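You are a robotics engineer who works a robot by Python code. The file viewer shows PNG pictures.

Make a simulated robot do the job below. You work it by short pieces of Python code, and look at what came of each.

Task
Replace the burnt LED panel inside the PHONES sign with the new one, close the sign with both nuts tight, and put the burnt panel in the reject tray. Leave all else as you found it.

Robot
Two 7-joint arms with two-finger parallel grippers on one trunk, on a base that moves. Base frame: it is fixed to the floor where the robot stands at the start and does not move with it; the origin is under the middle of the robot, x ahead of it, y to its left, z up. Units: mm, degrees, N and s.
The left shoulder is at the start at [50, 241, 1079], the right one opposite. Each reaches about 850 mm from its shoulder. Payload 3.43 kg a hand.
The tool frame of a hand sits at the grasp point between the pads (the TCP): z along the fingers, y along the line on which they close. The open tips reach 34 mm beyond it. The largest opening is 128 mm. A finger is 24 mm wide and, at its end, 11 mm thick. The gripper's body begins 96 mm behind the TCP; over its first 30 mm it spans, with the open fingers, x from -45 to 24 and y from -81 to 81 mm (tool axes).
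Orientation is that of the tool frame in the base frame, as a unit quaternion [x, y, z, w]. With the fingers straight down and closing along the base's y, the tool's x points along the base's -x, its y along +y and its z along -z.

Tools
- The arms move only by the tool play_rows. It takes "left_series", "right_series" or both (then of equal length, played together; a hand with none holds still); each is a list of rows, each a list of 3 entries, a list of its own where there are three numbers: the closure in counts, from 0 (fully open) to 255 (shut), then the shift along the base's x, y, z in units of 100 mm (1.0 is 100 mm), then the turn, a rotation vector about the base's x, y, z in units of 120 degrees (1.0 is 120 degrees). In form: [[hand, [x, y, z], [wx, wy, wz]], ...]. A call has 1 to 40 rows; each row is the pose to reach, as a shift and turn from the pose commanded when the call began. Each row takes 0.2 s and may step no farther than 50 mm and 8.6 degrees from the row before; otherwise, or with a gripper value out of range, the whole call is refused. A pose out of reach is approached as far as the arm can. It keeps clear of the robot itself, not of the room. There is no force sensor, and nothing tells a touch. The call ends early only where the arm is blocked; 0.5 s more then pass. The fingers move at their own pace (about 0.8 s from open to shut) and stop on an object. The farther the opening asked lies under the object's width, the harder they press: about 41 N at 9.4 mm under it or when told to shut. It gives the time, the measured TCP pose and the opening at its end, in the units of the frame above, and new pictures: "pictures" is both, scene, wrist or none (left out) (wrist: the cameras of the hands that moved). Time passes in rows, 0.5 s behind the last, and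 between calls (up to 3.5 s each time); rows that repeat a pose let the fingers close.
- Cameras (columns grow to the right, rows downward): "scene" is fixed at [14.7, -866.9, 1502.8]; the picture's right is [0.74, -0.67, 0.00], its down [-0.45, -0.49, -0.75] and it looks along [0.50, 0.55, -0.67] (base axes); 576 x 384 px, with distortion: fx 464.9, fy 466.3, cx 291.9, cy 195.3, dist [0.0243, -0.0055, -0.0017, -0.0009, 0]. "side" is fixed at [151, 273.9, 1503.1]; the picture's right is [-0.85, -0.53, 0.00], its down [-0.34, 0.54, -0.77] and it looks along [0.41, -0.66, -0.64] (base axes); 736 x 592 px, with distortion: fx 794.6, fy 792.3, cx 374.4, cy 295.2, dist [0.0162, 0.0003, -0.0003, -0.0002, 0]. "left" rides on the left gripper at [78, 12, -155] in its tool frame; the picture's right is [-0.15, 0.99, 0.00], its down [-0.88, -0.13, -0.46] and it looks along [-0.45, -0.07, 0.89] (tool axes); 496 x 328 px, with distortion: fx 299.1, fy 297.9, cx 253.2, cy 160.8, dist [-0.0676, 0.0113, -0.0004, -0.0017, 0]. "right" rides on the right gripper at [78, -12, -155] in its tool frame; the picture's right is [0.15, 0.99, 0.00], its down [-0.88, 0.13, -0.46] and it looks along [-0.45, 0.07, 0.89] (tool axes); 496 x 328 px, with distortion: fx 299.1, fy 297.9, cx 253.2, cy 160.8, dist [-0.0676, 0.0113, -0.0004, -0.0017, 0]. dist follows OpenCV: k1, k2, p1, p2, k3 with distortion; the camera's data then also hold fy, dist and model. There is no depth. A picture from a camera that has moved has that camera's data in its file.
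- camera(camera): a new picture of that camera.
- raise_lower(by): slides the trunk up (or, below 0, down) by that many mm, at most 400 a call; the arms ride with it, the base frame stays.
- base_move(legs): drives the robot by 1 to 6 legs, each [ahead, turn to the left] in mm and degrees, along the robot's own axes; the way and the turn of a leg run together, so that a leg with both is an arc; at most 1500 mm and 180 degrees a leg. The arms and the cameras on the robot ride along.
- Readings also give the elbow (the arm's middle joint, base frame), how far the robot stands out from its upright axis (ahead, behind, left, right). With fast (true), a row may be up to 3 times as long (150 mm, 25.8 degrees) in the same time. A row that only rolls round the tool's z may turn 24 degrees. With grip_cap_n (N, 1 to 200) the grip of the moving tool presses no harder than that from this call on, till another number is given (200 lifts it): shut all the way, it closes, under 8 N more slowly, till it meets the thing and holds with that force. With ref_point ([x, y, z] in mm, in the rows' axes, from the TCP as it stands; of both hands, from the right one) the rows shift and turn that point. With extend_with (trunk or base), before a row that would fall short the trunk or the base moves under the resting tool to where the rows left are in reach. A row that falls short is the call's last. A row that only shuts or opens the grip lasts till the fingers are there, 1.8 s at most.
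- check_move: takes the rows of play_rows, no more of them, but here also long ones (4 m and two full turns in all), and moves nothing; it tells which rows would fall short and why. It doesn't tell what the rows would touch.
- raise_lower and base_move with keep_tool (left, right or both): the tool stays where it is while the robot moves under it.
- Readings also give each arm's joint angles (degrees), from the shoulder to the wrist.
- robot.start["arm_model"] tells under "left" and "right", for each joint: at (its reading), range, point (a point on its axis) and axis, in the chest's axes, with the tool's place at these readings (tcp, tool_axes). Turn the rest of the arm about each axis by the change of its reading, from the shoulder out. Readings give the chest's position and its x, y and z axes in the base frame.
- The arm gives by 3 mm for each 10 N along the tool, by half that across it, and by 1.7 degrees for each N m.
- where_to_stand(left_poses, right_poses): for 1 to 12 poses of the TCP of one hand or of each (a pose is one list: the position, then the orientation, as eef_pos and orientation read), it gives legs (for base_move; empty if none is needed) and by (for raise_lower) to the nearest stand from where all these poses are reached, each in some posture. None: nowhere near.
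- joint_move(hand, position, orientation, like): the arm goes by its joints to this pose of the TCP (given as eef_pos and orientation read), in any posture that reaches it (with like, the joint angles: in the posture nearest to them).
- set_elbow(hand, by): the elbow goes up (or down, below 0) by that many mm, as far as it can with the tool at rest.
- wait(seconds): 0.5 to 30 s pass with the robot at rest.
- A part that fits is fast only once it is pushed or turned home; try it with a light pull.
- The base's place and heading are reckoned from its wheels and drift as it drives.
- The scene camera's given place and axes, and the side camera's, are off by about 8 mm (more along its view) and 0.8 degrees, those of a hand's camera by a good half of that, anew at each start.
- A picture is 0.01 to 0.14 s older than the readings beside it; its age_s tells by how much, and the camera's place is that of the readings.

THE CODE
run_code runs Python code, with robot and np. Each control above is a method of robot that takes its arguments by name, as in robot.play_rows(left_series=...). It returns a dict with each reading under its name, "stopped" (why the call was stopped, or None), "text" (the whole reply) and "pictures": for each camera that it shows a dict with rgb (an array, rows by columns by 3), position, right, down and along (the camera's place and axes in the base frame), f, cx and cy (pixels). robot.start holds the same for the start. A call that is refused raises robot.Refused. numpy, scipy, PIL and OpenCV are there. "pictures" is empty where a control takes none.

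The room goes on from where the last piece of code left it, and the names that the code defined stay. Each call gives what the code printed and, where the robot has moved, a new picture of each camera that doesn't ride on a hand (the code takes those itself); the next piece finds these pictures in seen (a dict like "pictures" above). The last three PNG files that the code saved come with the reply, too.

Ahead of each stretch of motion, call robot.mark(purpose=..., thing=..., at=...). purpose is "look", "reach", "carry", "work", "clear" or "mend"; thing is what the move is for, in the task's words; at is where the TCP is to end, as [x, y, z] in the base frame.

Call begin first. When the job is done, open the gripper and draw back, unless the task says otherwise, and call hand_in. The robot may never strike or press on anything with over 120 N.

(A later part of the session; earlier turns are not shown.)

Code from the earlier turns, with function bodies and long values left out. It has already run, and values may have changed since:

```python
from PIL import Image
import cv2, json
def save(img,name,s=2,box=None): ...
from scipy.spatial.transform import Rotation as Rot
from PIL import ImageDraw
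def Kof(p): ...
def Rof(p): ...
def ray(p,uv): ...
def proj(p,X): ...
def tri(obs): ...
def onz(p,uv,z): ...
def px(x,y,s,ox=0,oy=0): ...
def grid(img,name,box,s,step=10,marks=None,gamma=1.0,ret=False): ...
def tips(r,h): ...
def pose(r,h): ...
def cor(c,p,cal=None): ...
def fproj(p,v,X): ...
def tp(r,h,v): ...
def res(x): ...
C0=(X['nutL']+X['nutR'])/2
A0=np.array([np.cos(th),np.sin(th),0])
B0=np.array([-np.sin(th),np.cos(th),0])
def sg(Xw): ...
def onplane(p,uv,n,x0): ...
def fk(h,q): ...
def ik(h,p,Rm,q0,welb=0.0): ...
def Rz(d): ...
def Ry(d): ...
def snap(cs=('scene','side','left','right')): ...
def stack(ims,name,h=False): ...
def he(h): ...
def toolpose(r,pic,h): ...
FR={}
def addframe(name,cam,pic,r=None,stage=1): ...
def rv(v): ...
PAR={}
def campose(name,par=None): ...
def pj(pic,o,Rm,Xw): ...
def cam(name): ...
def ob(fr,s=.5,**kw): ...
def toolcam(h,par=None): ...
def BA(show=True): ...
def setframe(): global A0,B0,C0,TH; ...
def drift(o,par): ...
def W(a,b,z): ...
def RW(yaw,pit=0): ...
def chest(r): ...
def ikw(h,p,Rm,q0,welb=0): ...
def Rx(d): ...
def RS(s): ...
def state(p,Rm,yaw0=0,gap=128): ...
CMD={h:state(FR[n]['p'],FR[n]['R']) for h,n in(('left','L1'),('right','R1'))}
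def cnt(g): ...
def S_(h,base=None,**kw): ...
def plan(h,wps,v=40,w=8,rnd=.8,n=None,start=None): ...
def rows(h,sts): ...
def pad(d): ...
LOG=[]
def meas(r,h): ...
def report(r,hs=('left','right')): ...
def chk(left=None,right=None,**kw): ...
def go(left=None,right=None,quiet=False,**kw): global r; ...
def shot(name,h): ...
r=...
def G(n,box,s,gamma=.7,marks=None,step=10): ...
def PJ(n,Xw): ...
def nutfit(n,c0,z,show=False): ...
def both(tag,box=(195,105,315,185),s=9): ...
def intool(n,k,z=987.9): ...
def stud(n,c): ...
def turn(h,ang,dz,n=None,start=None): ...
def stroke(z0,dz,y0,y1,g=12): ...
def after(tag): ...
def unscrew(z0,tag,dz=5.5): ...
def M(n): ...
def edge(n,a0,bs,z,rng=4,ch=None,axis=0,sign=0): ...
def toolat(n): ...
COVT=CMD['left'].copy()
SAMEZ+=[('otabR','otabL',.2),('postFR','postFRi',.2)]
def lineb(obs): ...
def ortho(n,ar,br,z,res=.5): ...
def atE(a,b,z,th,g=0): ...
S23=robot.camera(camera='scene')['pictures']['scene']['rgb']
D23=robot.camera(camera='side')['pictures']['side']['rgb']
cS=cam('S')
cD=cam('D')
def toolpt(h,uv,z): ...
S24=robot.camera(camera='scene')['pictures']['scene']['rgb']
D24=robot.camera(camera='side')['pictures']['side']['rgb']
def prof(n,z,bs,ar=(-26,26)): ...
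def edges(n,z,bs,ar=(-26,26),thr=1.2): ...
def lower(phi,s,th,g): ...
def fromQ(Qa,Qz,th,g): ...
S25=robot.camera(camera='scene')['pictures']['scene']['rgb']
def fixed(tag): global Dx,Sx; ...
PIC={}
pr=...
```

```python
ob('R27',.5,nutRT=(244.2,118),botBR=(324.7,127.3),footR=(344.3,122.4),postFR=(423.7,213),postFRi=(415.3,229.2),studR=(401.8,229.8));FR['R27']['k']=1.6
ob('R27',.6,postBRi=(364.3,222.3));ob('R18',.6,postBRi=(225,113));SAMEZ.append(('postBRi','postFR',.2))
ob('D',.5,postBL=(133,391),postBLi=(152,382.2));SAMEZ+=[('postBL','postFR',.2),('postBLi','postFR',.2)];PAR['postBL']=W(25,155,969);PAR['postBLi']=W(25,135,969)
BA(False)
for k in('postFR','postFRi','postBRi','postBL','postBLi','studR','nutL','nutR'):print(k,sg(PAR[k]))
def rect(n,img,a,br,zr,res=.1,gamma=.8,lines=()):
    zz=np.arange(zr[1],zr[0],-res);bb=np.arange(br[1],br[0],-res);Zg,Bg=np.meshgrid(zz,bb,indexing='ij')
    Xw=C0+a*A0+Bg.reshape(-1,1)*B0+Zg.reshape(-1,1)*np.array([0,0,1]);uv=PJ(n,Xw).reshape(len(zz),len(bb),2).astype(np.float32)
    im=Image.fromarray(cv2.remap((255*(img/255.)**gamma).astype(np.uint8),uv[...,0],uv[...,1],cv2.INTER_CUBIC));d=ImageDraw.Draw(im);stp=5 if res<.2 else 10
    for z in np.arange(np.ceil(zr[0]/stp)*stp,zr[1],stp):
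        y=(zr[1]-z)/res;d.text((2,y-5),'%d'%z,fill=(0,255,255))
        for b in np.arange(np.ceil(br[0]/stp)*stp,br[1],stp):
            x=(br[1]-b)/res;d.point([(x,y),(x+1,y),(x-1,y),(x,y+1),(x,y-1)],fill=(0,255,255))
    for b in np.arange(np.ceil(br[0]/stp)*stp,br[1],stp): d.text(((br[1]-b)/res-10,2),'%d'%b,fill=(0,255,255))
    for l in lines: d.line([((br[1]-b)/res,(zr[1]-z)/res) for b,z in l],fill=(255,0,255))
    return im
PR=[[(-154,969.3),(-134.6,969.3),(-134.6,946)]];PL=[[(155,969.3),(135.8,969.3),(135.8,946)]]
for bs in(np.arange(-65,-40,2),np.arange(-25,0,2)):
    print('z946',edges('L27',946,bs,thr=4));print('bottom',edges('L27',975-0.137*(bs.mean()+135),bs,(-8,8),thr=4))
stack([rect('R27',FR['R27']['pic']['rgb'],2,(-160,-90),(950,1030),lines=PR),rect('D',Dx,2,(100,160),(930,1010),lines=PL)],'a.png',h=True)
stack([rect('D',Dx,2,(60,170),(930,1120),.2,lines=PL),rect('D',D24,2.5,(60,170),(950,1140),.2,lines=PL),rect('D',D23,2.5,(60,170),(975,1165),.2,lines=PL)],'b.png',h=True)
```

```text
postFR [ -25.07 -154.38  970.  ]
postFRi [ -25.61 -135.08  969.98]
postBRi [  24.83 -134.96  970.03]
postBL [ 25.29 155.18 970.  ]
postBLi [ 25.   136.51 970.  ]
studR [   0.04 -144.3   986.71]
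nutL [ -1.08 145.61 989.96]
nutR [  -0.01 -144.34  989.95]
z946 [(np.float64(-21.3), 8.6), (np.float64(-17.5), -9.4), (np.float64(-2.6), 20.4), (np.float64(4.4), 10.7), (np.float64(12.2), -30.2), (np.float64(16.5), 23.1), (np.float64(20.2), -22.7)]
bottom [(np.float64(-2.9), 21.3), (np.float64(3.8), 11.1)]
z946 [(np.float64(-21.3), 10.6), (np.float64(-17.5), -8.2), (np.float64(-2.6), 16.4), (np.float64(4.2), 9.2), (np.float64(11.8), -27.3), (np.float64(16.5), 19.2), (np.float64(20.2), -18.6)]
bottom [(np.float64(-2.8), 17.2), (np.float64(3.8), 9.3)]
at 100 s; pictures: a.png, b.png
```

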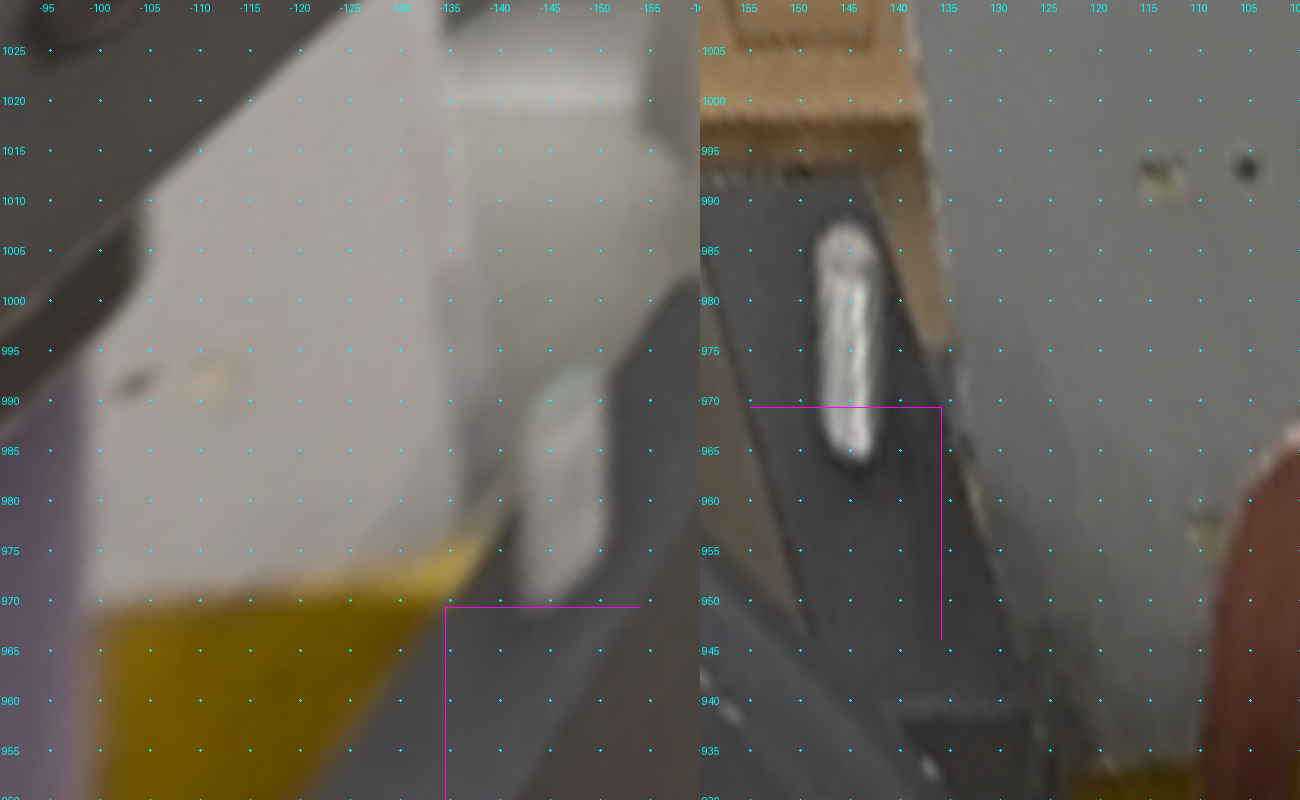

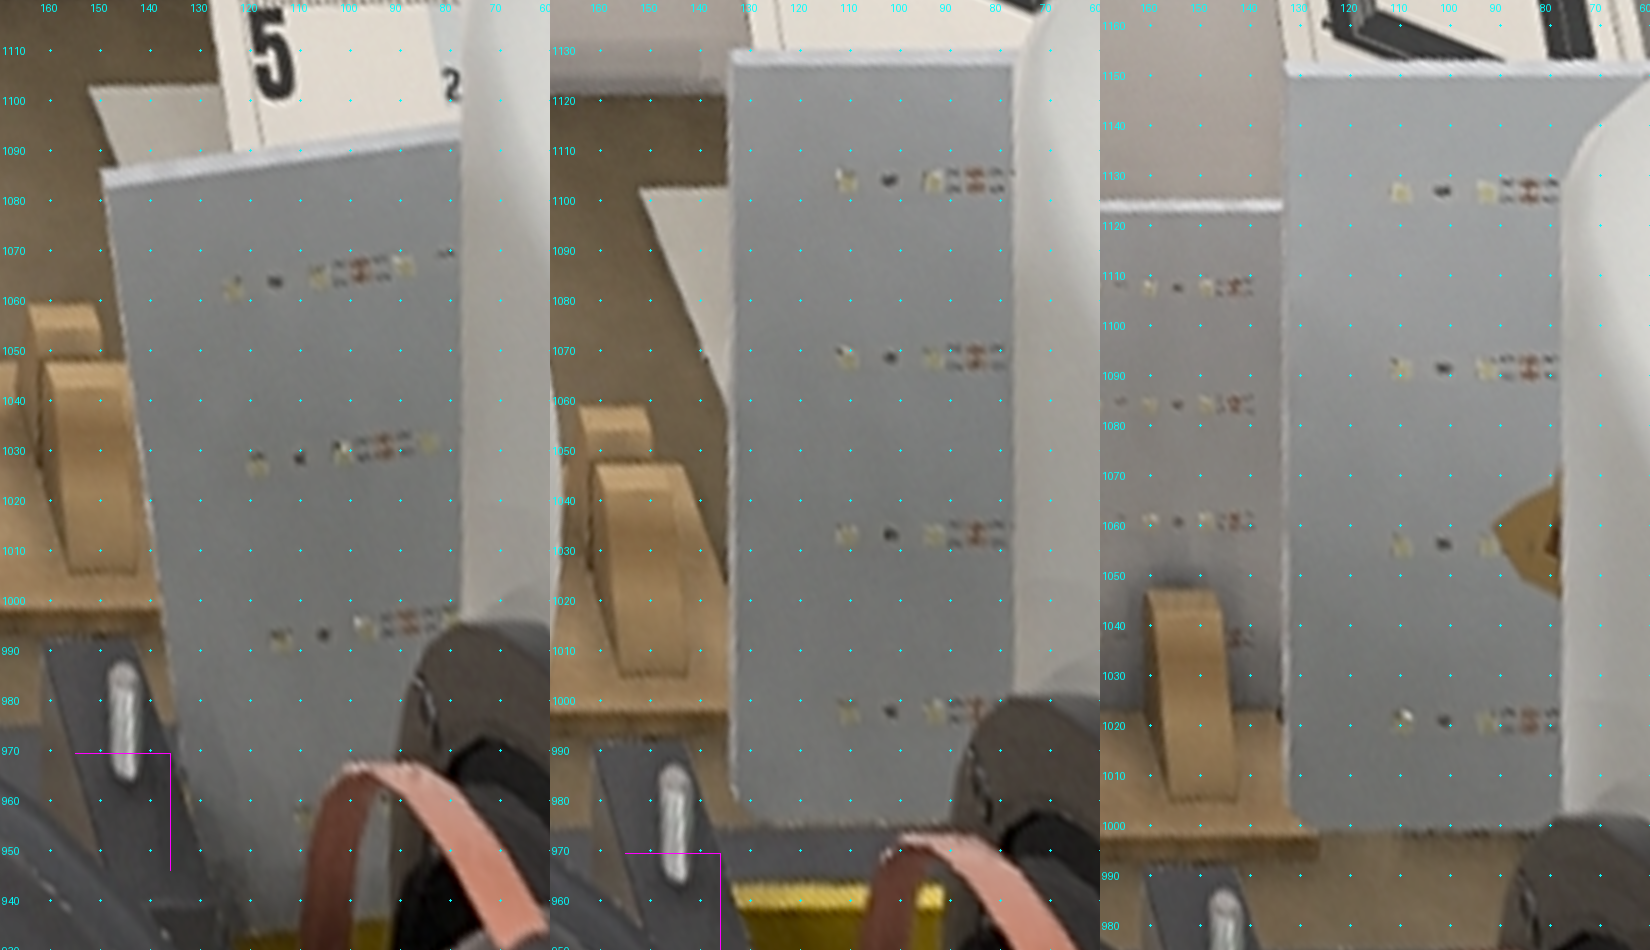

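```python
Wp=268.4
def ppose(bl,al,zr):
    t=np.radians(al);zl=zr-Wp*np.sin(t);return np.array([bl-(969.3-zl)*np.tan(t),zl]),al   # left lower corner (b,z), tilt
def handfor(p0,p1,ref,act):
    (c0,a0),(c1,a1)=p0,p1;d=np.radians(a0-a1);Rm=np.array([[np.cos(d),-np.sin(d)],[np.sin(d),np.cos(d)]])
    t=c1+Rm@(act-c0);s=ref.copy();s[1:3]+=t-act;s[5]+=a0-a1;return s
p0=ppose(133.4,8.0,973.3);act=np.array([15.0,1140.5]);ref=CMD['left'].copy()
pl=[handfor(p0,ppose(*x),ref,act) for x in[(133.6,7.7,974.5),(134.0,6.9,975),(134.4,6.0,975),(134.8,5.1,975),(135.1,4.2,975),(135.3,3.6,975),(135.3,3.5,975)]]
print(np.array(pl));chk(left=pl)
robot.mark(purpose='mend',thing='new LED panel (straighten it over the slot)',at=W(*pl[-1][:3]).tolist())
go(left=pl)
def look(tag,zr=(950,1030)):
    shot('R'+tag,'right');shot('L'+tag,'left');fixed(tag)
    FR['R'+tag]['p'],FR['R'+tag]['R']=FR['R27']['p'],FR['R27']['R'];PAR['n_R'+tag]=PAR['n_R27']
    stack([rect('R'+tag,FR['R'+tag]['pic']['rgb'],1.6,(-160,-90),zr,lines=PR),rect('D',Dx,1.6,(100,160),(930,1010),lines=PL)],'a.png',h=True)
    stack([rect('D',Dx,1.6,(60,170),(930,1140),.2,lines=PL)],'b.png',h=True)
    print(toolat('L'+tag))
look('28')
for bs in(np.arange(-65,-40,2),np.arange(-25,0,2)):
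    print('z946',edges('L28',946,bs,thr=4));print('bottom',edges('L28',975-0.06*(bs.mean()+135),bs,(-8,8),thr=4))
```

```text
[[  -0.4    13.96 1140.99   90.3     0.      2.      0.  ]
 [  -0.4    12.47 1143.59   90.3     0.      2.8     0.  ]
 [  -0.4    10.57 1145.91   90.3     0.      3.7     0.  ]
 [  -0.4     8.56 1148.18   90.3     0.      4.6     0.  ]
 [  -0.4     6.36 1150.41   90.3     0.      5.5     0.  ]
 [  -0.4     4.83 1151.87   90.3     0.      6.1     0.  ]
 [  -0.4     4.54 1152.12   90.3     0.      6.2     0.  ]]
every row is in reach
t 102.1 stopped None chest z 1228.5
left cmd [  -0.4     4.54 1152.12   90.3     0.      6.2     0.  ] err [-0.59  1.41  0.78 -0.22 -0.01 -0.19] gap 11.5 
   q [114.3, 4.9, -87.2, 90.6, -65.9, 100.3, -2.7] elbow [ -34.  278. 1356.]
[  -1.31    6.03 1152.83   90.13    0.06    5.98]
z946 [(np.float64(-22.5), 7.9), (np.float64(-18.4), -6.9), (np.float64(-15.3), 10.5), (np.float64(-3.6), 22.2), (np.float64(-0.6), 23.3), (np.float64(3.6), 9.6), (np.float64(11.5), -30.1), (np.float64(15.4), 23.8), (np.float64(19.2), -23.2)]
bottom [(np.float64(-4.1), 25.4), (np.float64(2.6), 10.2)]
z946 [(np.float64(-22.3), 12.8), (np.float64(-18.6), -10.1), (np.float64(-3.6), 17.1), (np.float64(1.9), 6.9), (np.float64(3.5), 7.9), (np.float64(11.4), -27.4), (np.float64(15.4), 23.4), (np.float64(19.2), -23.5)]
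bottom [(np.float64(-3.9), 17.5), (np.float64(2.6), 8.8)]
at 102 s; pictures: scene, side, a.png, b.png
```

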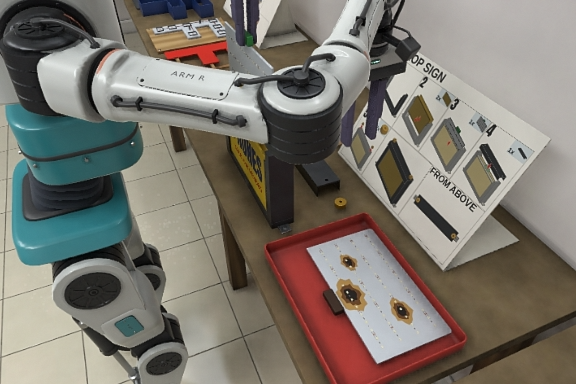

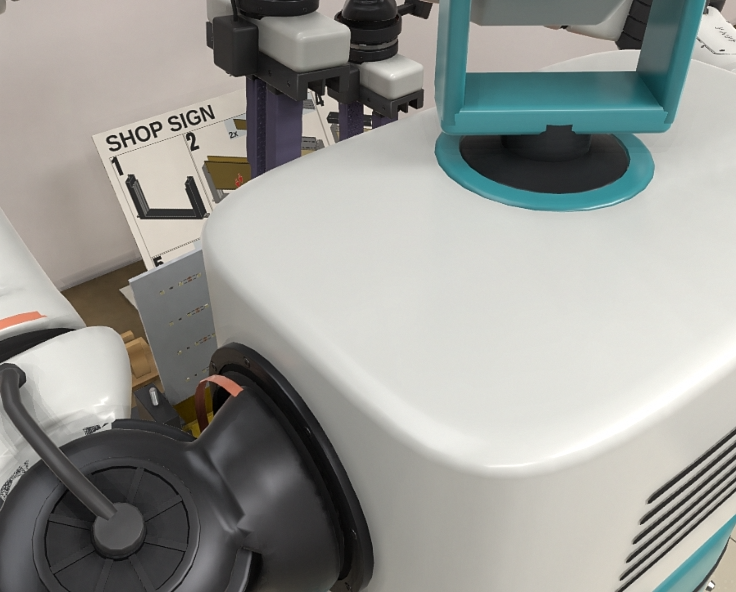

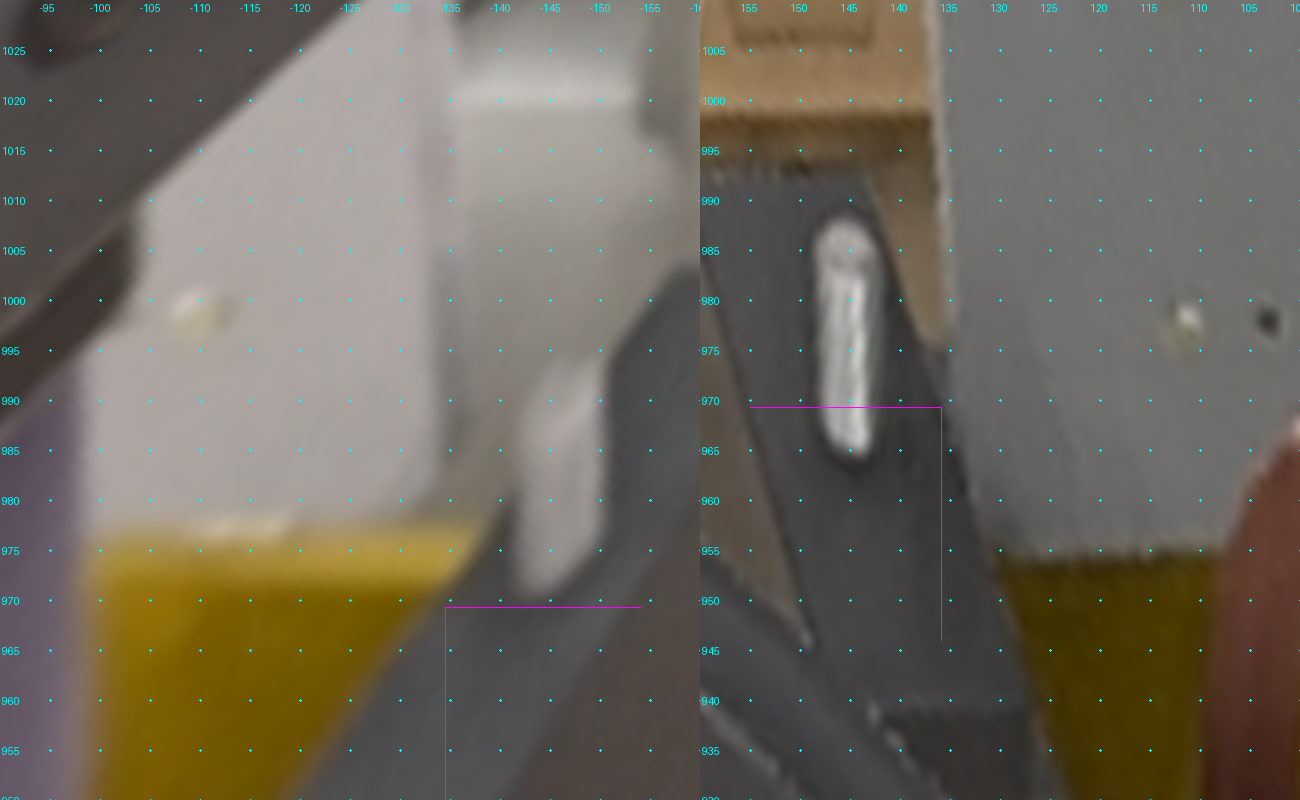

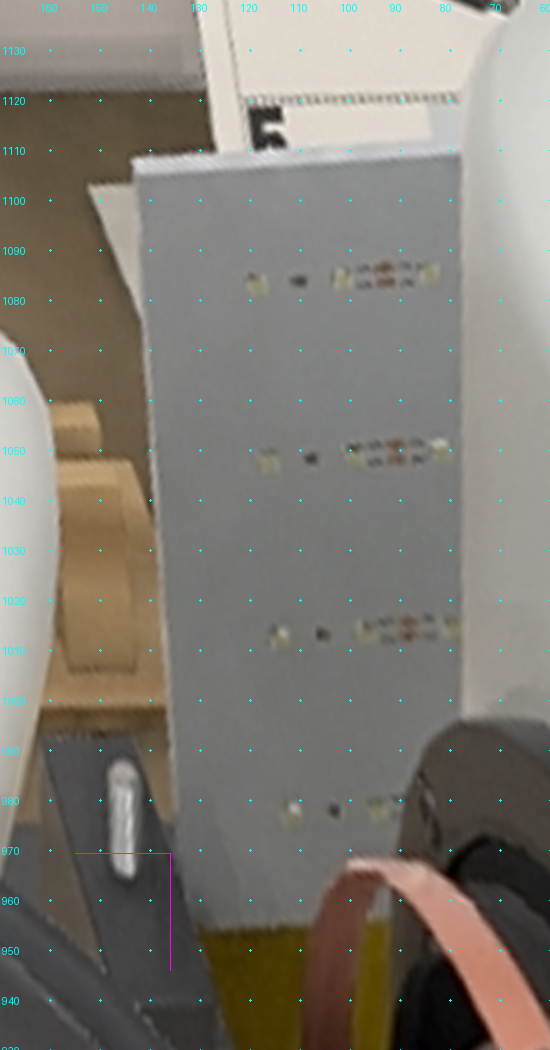

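```python
p0=ppose(134.8,3.7,976.5);act=np.array([5.8,1153.0]);ref=CMD['left'].copy()
pl=[handfor(p0,ppose(*x),ref,act) for x in[(135.5,3.6,976),(135.7,3.3,974),(135.7,2.8,970.5),(135.7,2.3,967),(135.7,1.8,963.5),(135.6,1.4,961)]]
go(left=pl)
look('29')
```

```text
t 103.6 stopped None chest z 1228.5
left cmd [  -0.4    -2.05 1142.07   90.3     0.      8.5     0.  ] err [ 1.23 -0.28  0.43  0.    0.08 -0.19] gap 11.5 
   q [114.1, 2.0, -88.5, 88.4, -66.4, 101.2, -2.7] elbow [ -34.  261. 1356.]
[   0.14   -1.59 1143.19   90.24    0.07    8.31]
at 104 s; pictures: scene, side, a.png, b.png
```

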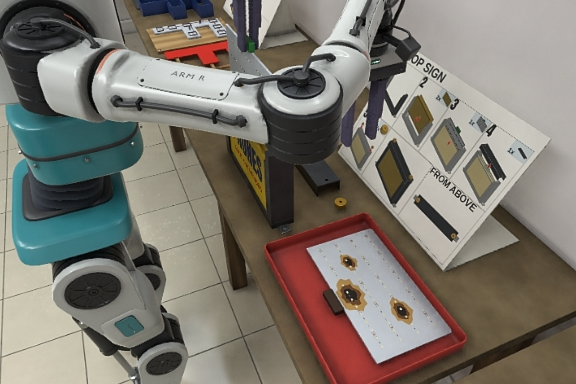

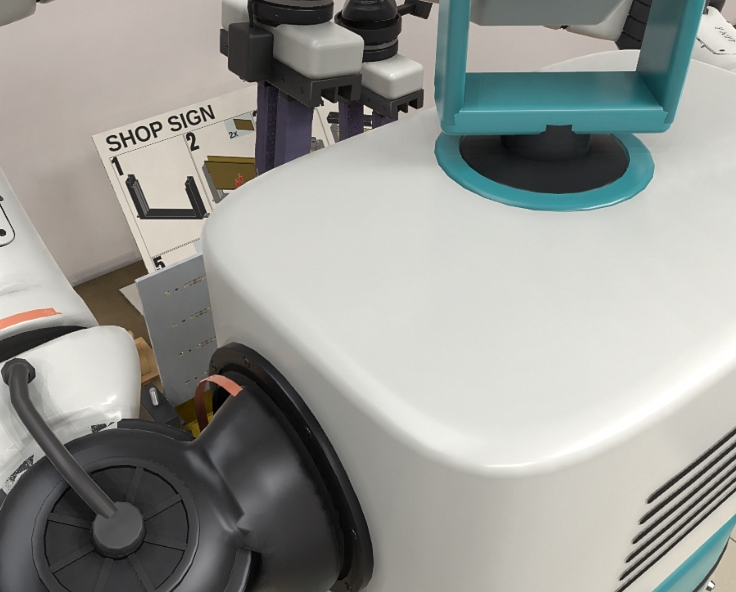

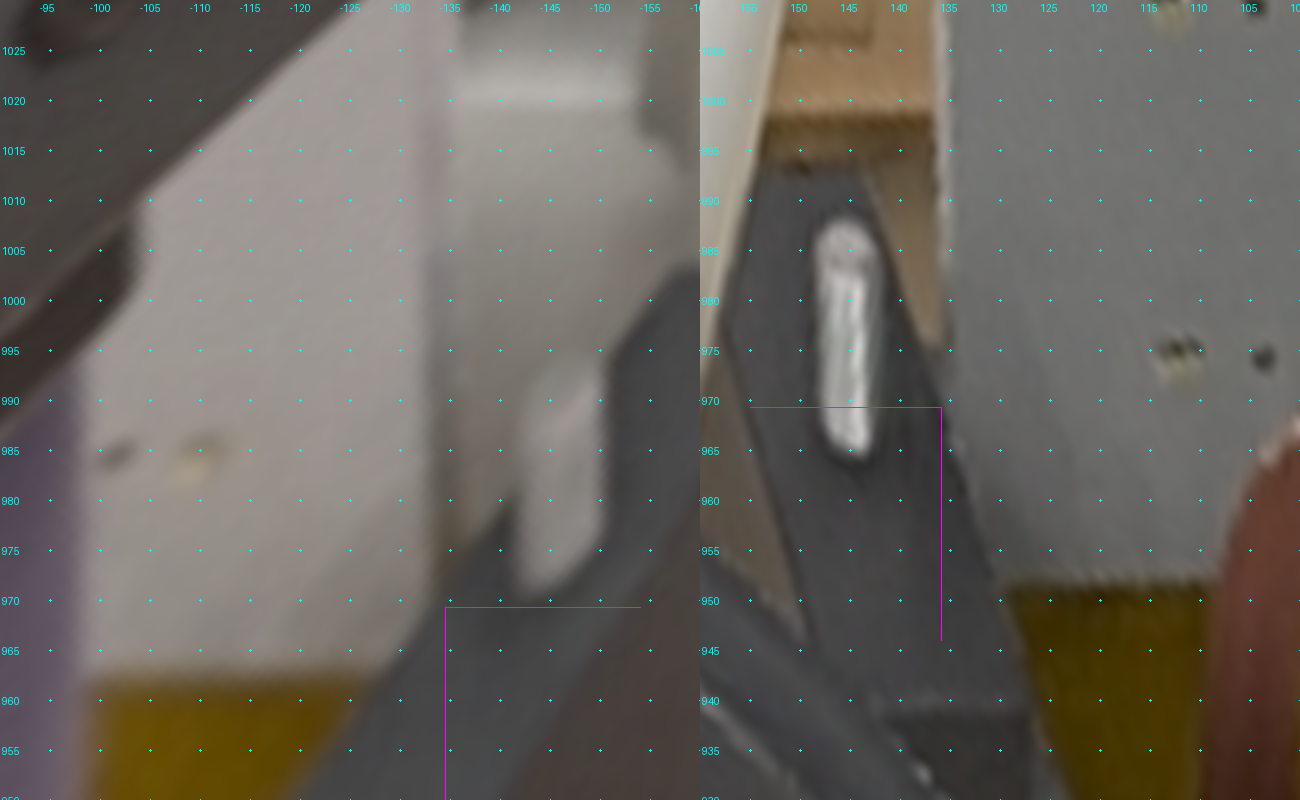

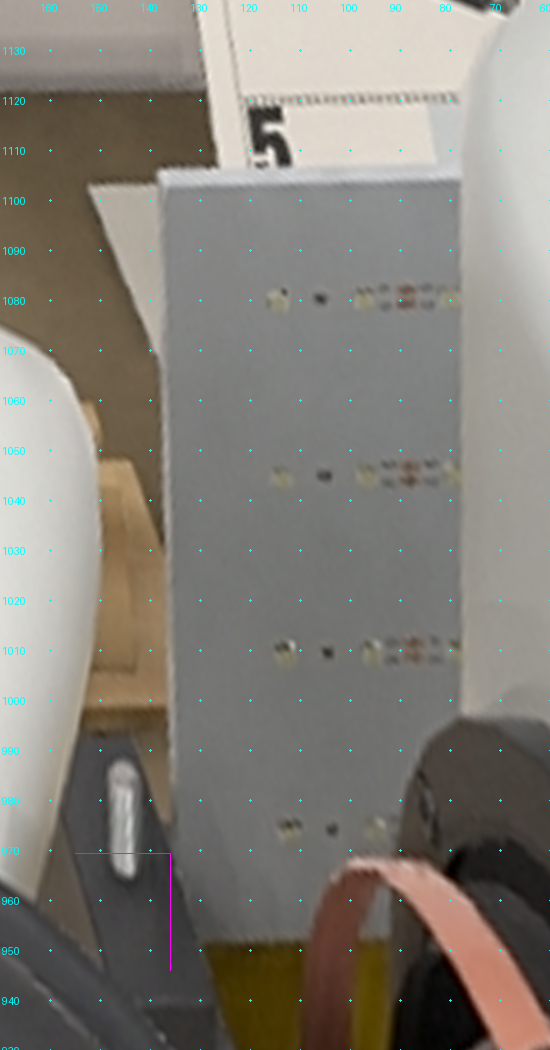

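```python
p0=ppose(135.5,1.3,961.6);act=np.array([-1.0,1143.0]);ref=CMD['left'].copy()
pl=[handfor(p0,ppose(*x),ref,act) for x in[(135.3,0.9,959),(135.1,0.4,955.5),(134.9,0.0,951.5),(134.9,0,947),(134.9,0,942.5),(134.9,0,937.5),(134.9,0,932),(134.9,0,927)]]
robot.mark(purpose='carry',thing='new LED panel (into the slot)',at=W(-0.4,-5,984).tolist())
go(left=pl)
look('30',(920,1000))
stack([G('L30',(215,0,290,250),5)],'c.png')
```

```text
t 105.4 stopped None chest z 1228.5
left cmd [  -0.4    -6.55 1110.42   90.3     0.      9.8     0.  ] err [ 0.14  1.06  0.98 -0.17 -0.19 -0.13] gap 11.5 
   q [111.6, 0.5, -91.2, 89.7, -68.8, 98.9, -1.1] elbow [ -28.  253. 1342.]
[  -0.9    -5.7  1111.62   90.17   -0.18    9.67]
at 105 s; pictures: scene, side, a.png, b.png, c.png
```

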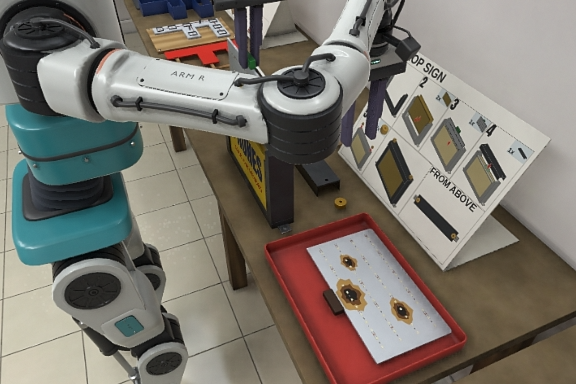

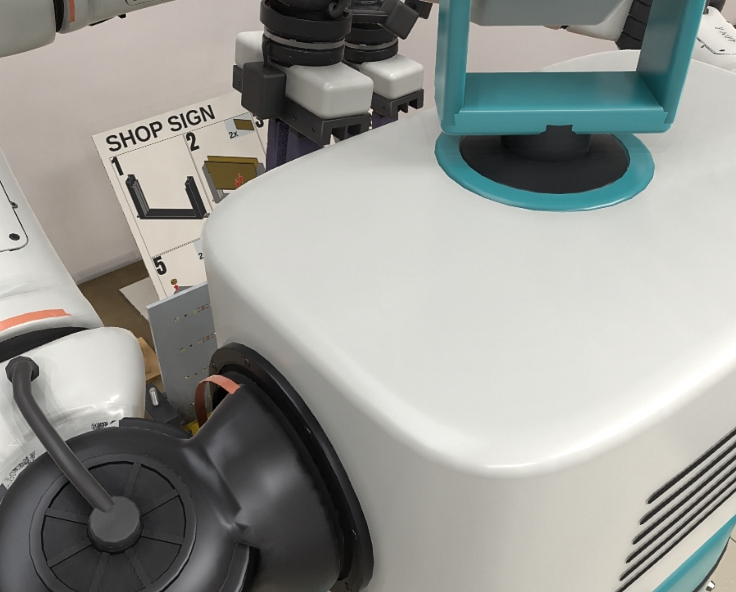

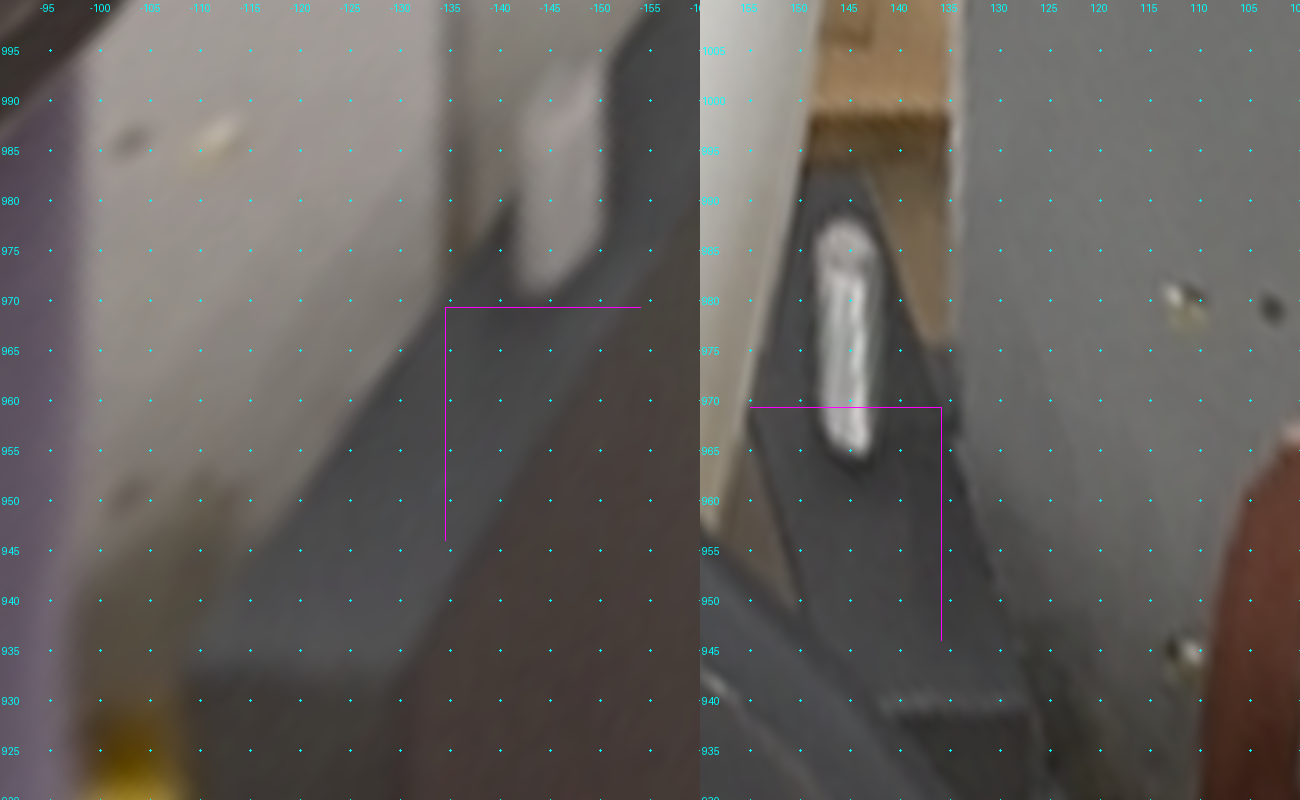

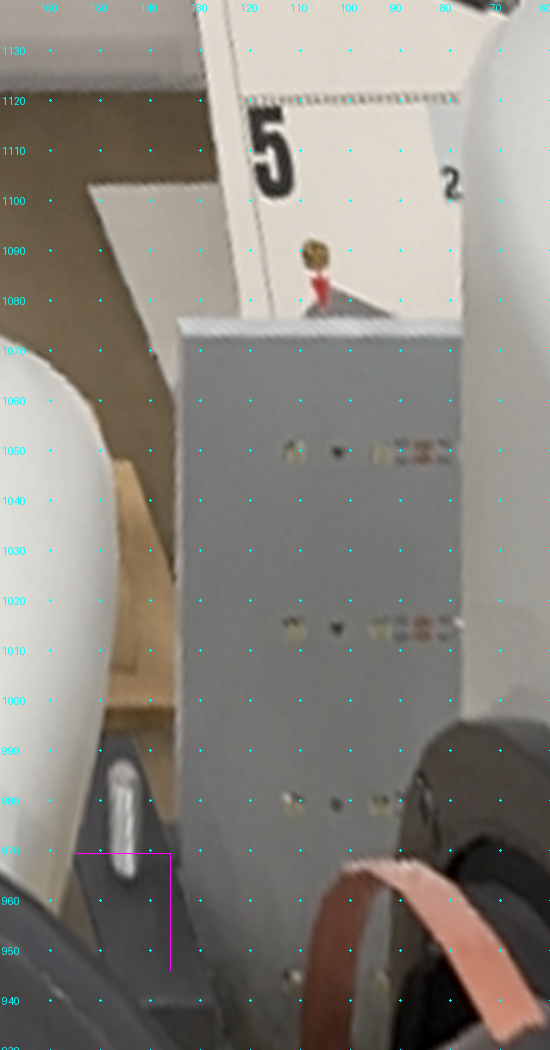

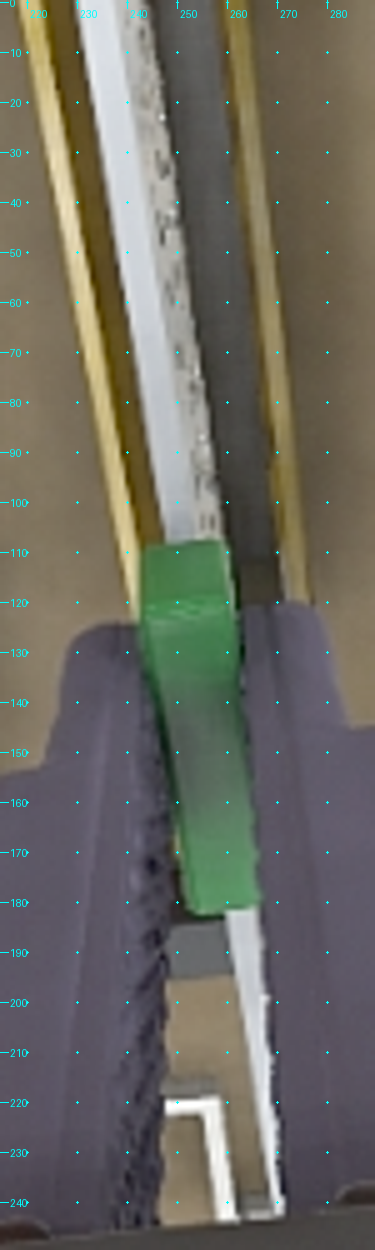

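```python
go(left=plan('left',[(S_('left',db=.3,z=1060),12),(S_('left',db=.3,z=1002),16),(S_('left',db=.3,z=982.5),6)]))
shot('L31','left');fixed('31');print(toolat('L31'))
stack([G('L31',(200,0,310,250),5),G('L30',(200,0,310,250),5)],'c.png',h=True)
```

```text
t 108.4 stopped None chest z 1228.5
left cmd [ -0.4   -6.25 982.5   90.3    0.     9.8    0.  ] err [-0.11  0.57  1.2  -0.07 -0.15  0.03] gap 11.5 
   q [99.9, -0.7, -101.8, 93.7, -80.4, 87.3, 2.3] elbow [  -9.  248. 1278.]
[ -1.45  -5.37 983.3   90.25  -0.14   9.76]
at 108 s; pictures: scene, side, c.png
```

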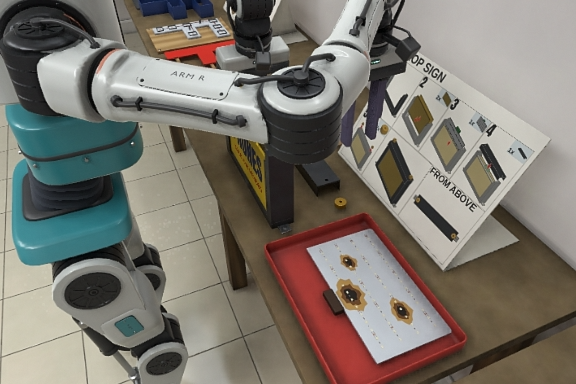

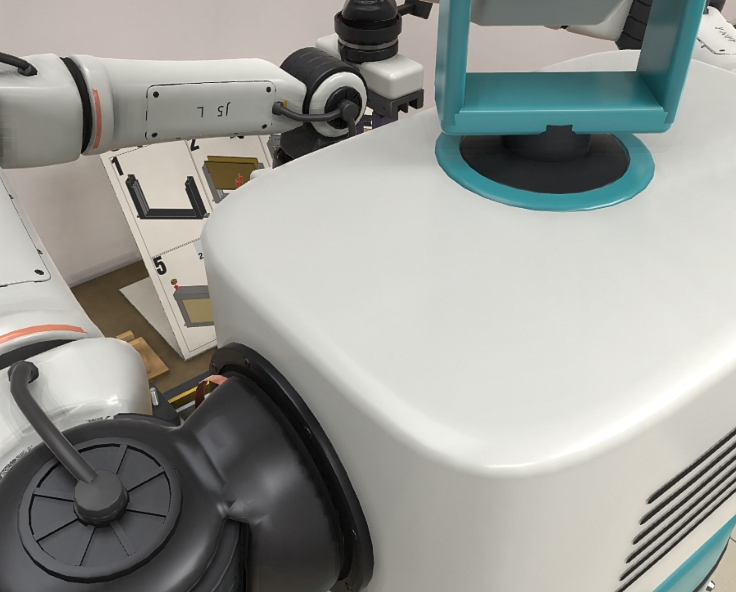

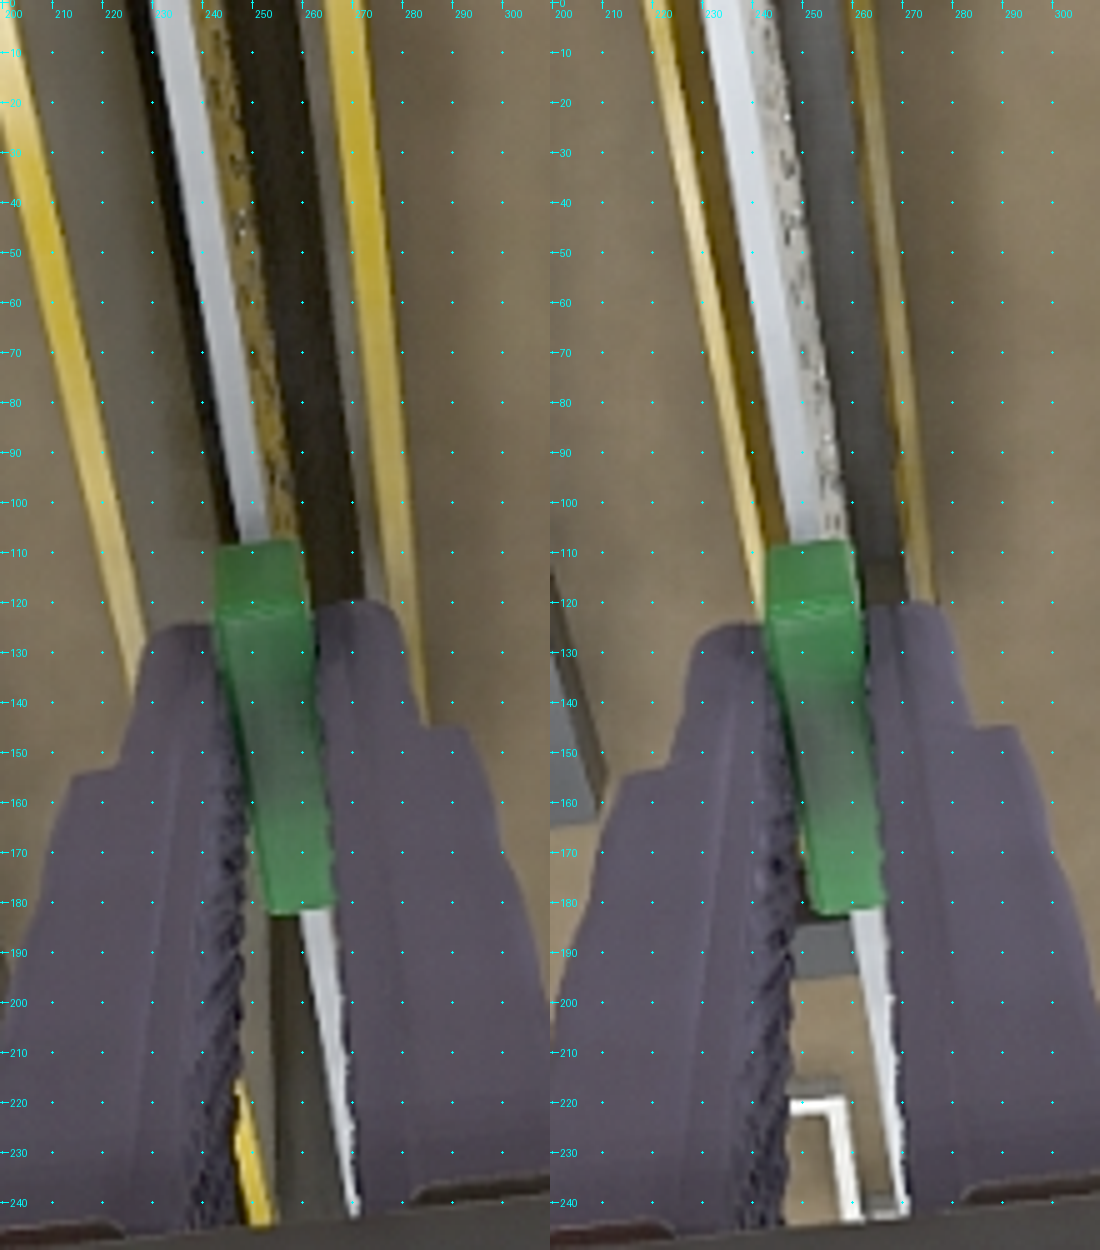

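```python
robot.mark(purpose='clear',thing='new LED panel',at=W(*CMD['left'][:3]).tolist())
go(left=[S_('left',g=24)])
shot('L32','left');fixed('32');print(toolat('L32'))
stack([G('L31',(200,80,310,200),8),G('L32',(200,80,310,200),8)],'c.png',h=True)
stack([grid(PIC[k][1],'',(140,370,210,420),12,5,gamma=.7,ret=True) for k in('31','32')],'a.png',h=True)
```

```text
t 109.5 stopped None chest z 1228.5
left cmd [ -0.4   -6.25 982.5   90.3    0.     9.8   24.  ] err [ 0.14  0.76  1.6  -0.07 -0.18 -0.13] gap 24.4 
   q [100.0, -0.6, -101.8, 93.7, -80.4, 87.4, 2.2] elbow [  -9.  248. 1278.]
[ -1.18  -5.33 983.62  90.26  -0.15   9.67]
at 110 s; pictures: scene, side, c.png, a.png
```

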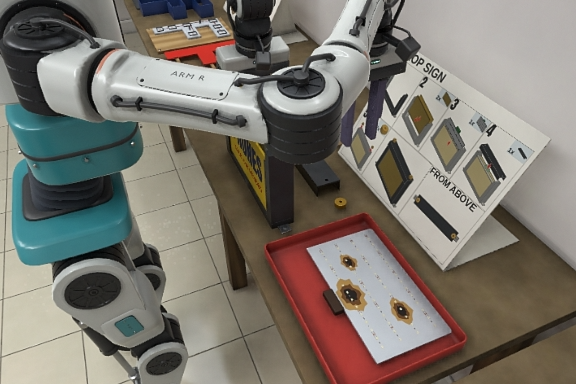

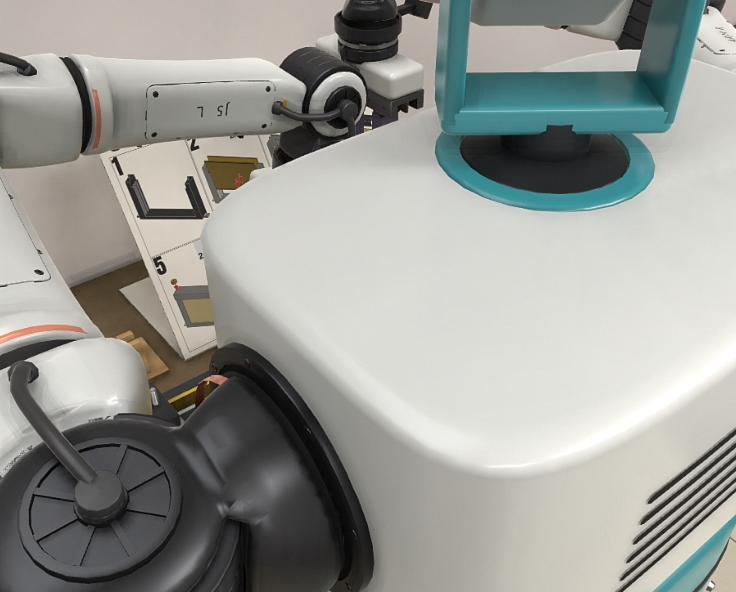

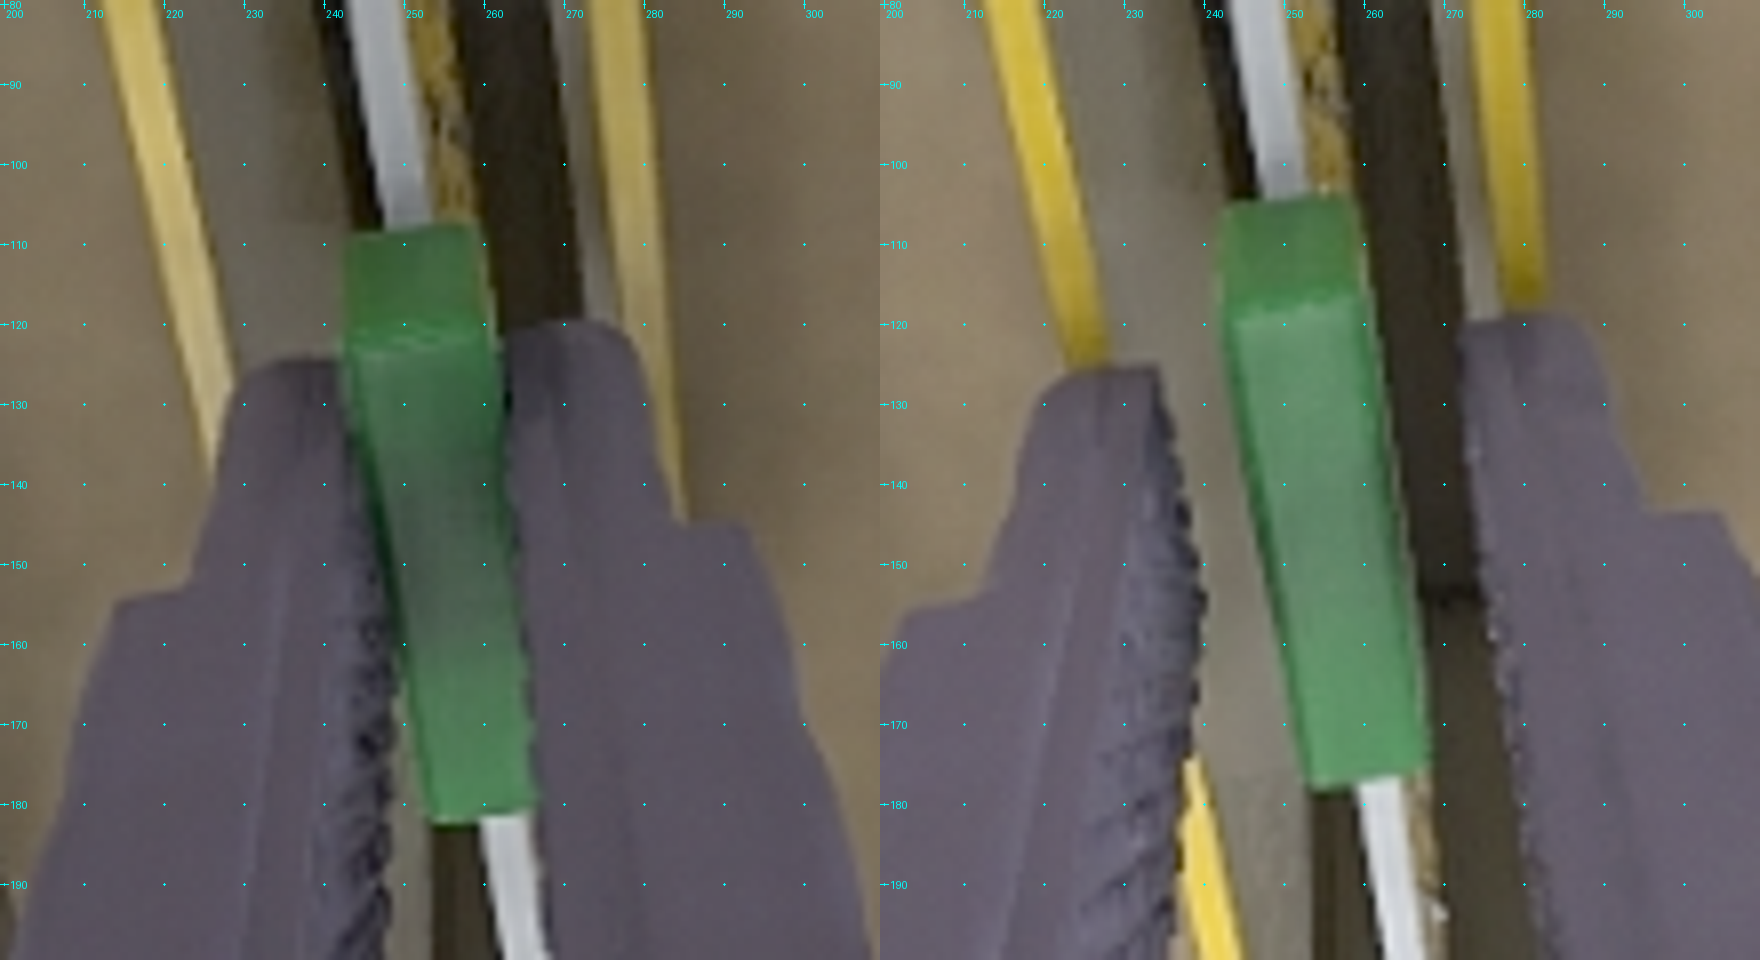

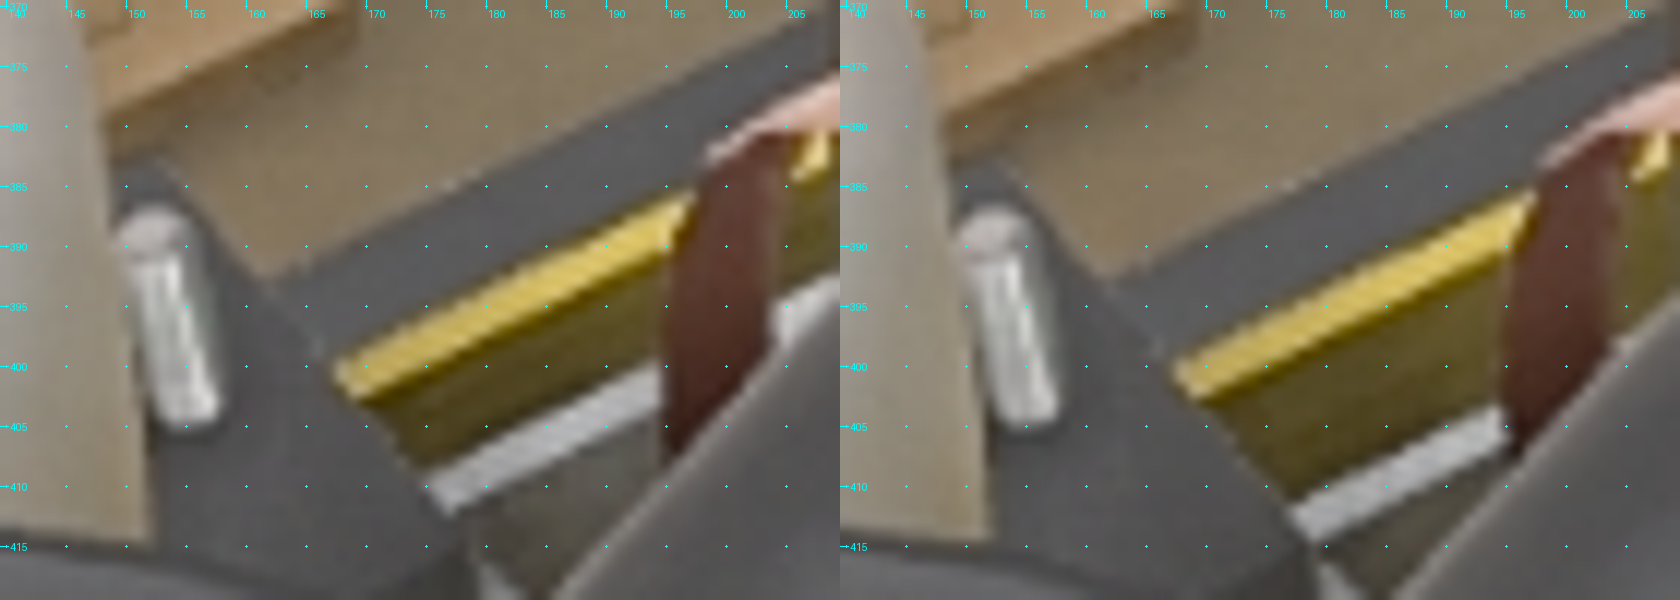

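```python
robot.mark(purpose='reach',thing='cover of the sign',at=W(*COVT[:3]).tolist())
s=S_('left',COVT,g=76)
pl=plan('left',[(S_('left',db=-3,z=1018),18),S_('left',s,a=110,b=45,z=1005,g=60),S_('left',s,z=930),S_('left',s,z=865),(s,14)],v=34,w=5)
chk(left=pl);go(left=pl)
shot('L33','left');shot('R33','right');fixed('33');print(toolat('L33'),toolat('L19'))
stack([G('L19',(0,0,496,250),3),G('L33',(0,0,496,250),3)],'b.png')
import scipy.ndimage as ndi
def shift(n1,n2,box):
    a=cv2.cvtColor(FR[n1]['pic']['rgb'],cv2.COLOR_RGB2GRAY).astype(np.float32)[box[1]:box[3],box[0]:box[2]];b=cv2.cvtColor(FR[n2]['pic']['rgb'],cv2.COLOR_RGB2GRAY).astype(np.float32)[box[1]:box[3],box[0]:box[2]]
    Mx=np.eye(2,3,dtype=np.float32);cc,Mx=cv2.findTransformECC(a,b,Mx,cv2.MOTION_TRANSLATION,(3,200,1e-6),None,3);return Mx[:,2],round(cc,3)
print(shift('L19','L33',(70,135,135,225)),shift('L19','L33',(425,20,490,190)),shift('L19','L33',(20,60,125,130)))
```

```text
every row is in reach
t 113.0 stopped None chest z 1231.8
left cmd [135.   55.  824.3  90.2   0.    0.   76. ] err [-1.2   1.65  1.4  -0.09  0.03  0.16] gap 75.6 
   q [80.0, 7.7, -107.9, 68.5, -92.5, 68.6, -27.2] elbow [ -12.  294. 1176.]
[133.47  56.41 825.45  90.11  -0.03   0.07] [135.28  56.59 825.64  90.1   -0.06   0.2 ]
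(array([-3.37, -0.33], dtype=float32), 0.807) (array([-3.19, -0.83], dtype=float32), 0.987) (array([-2.25, -0.7 ], dtype=float32), 0.996)
at 113 s; pictures: scene, side, b.png
```

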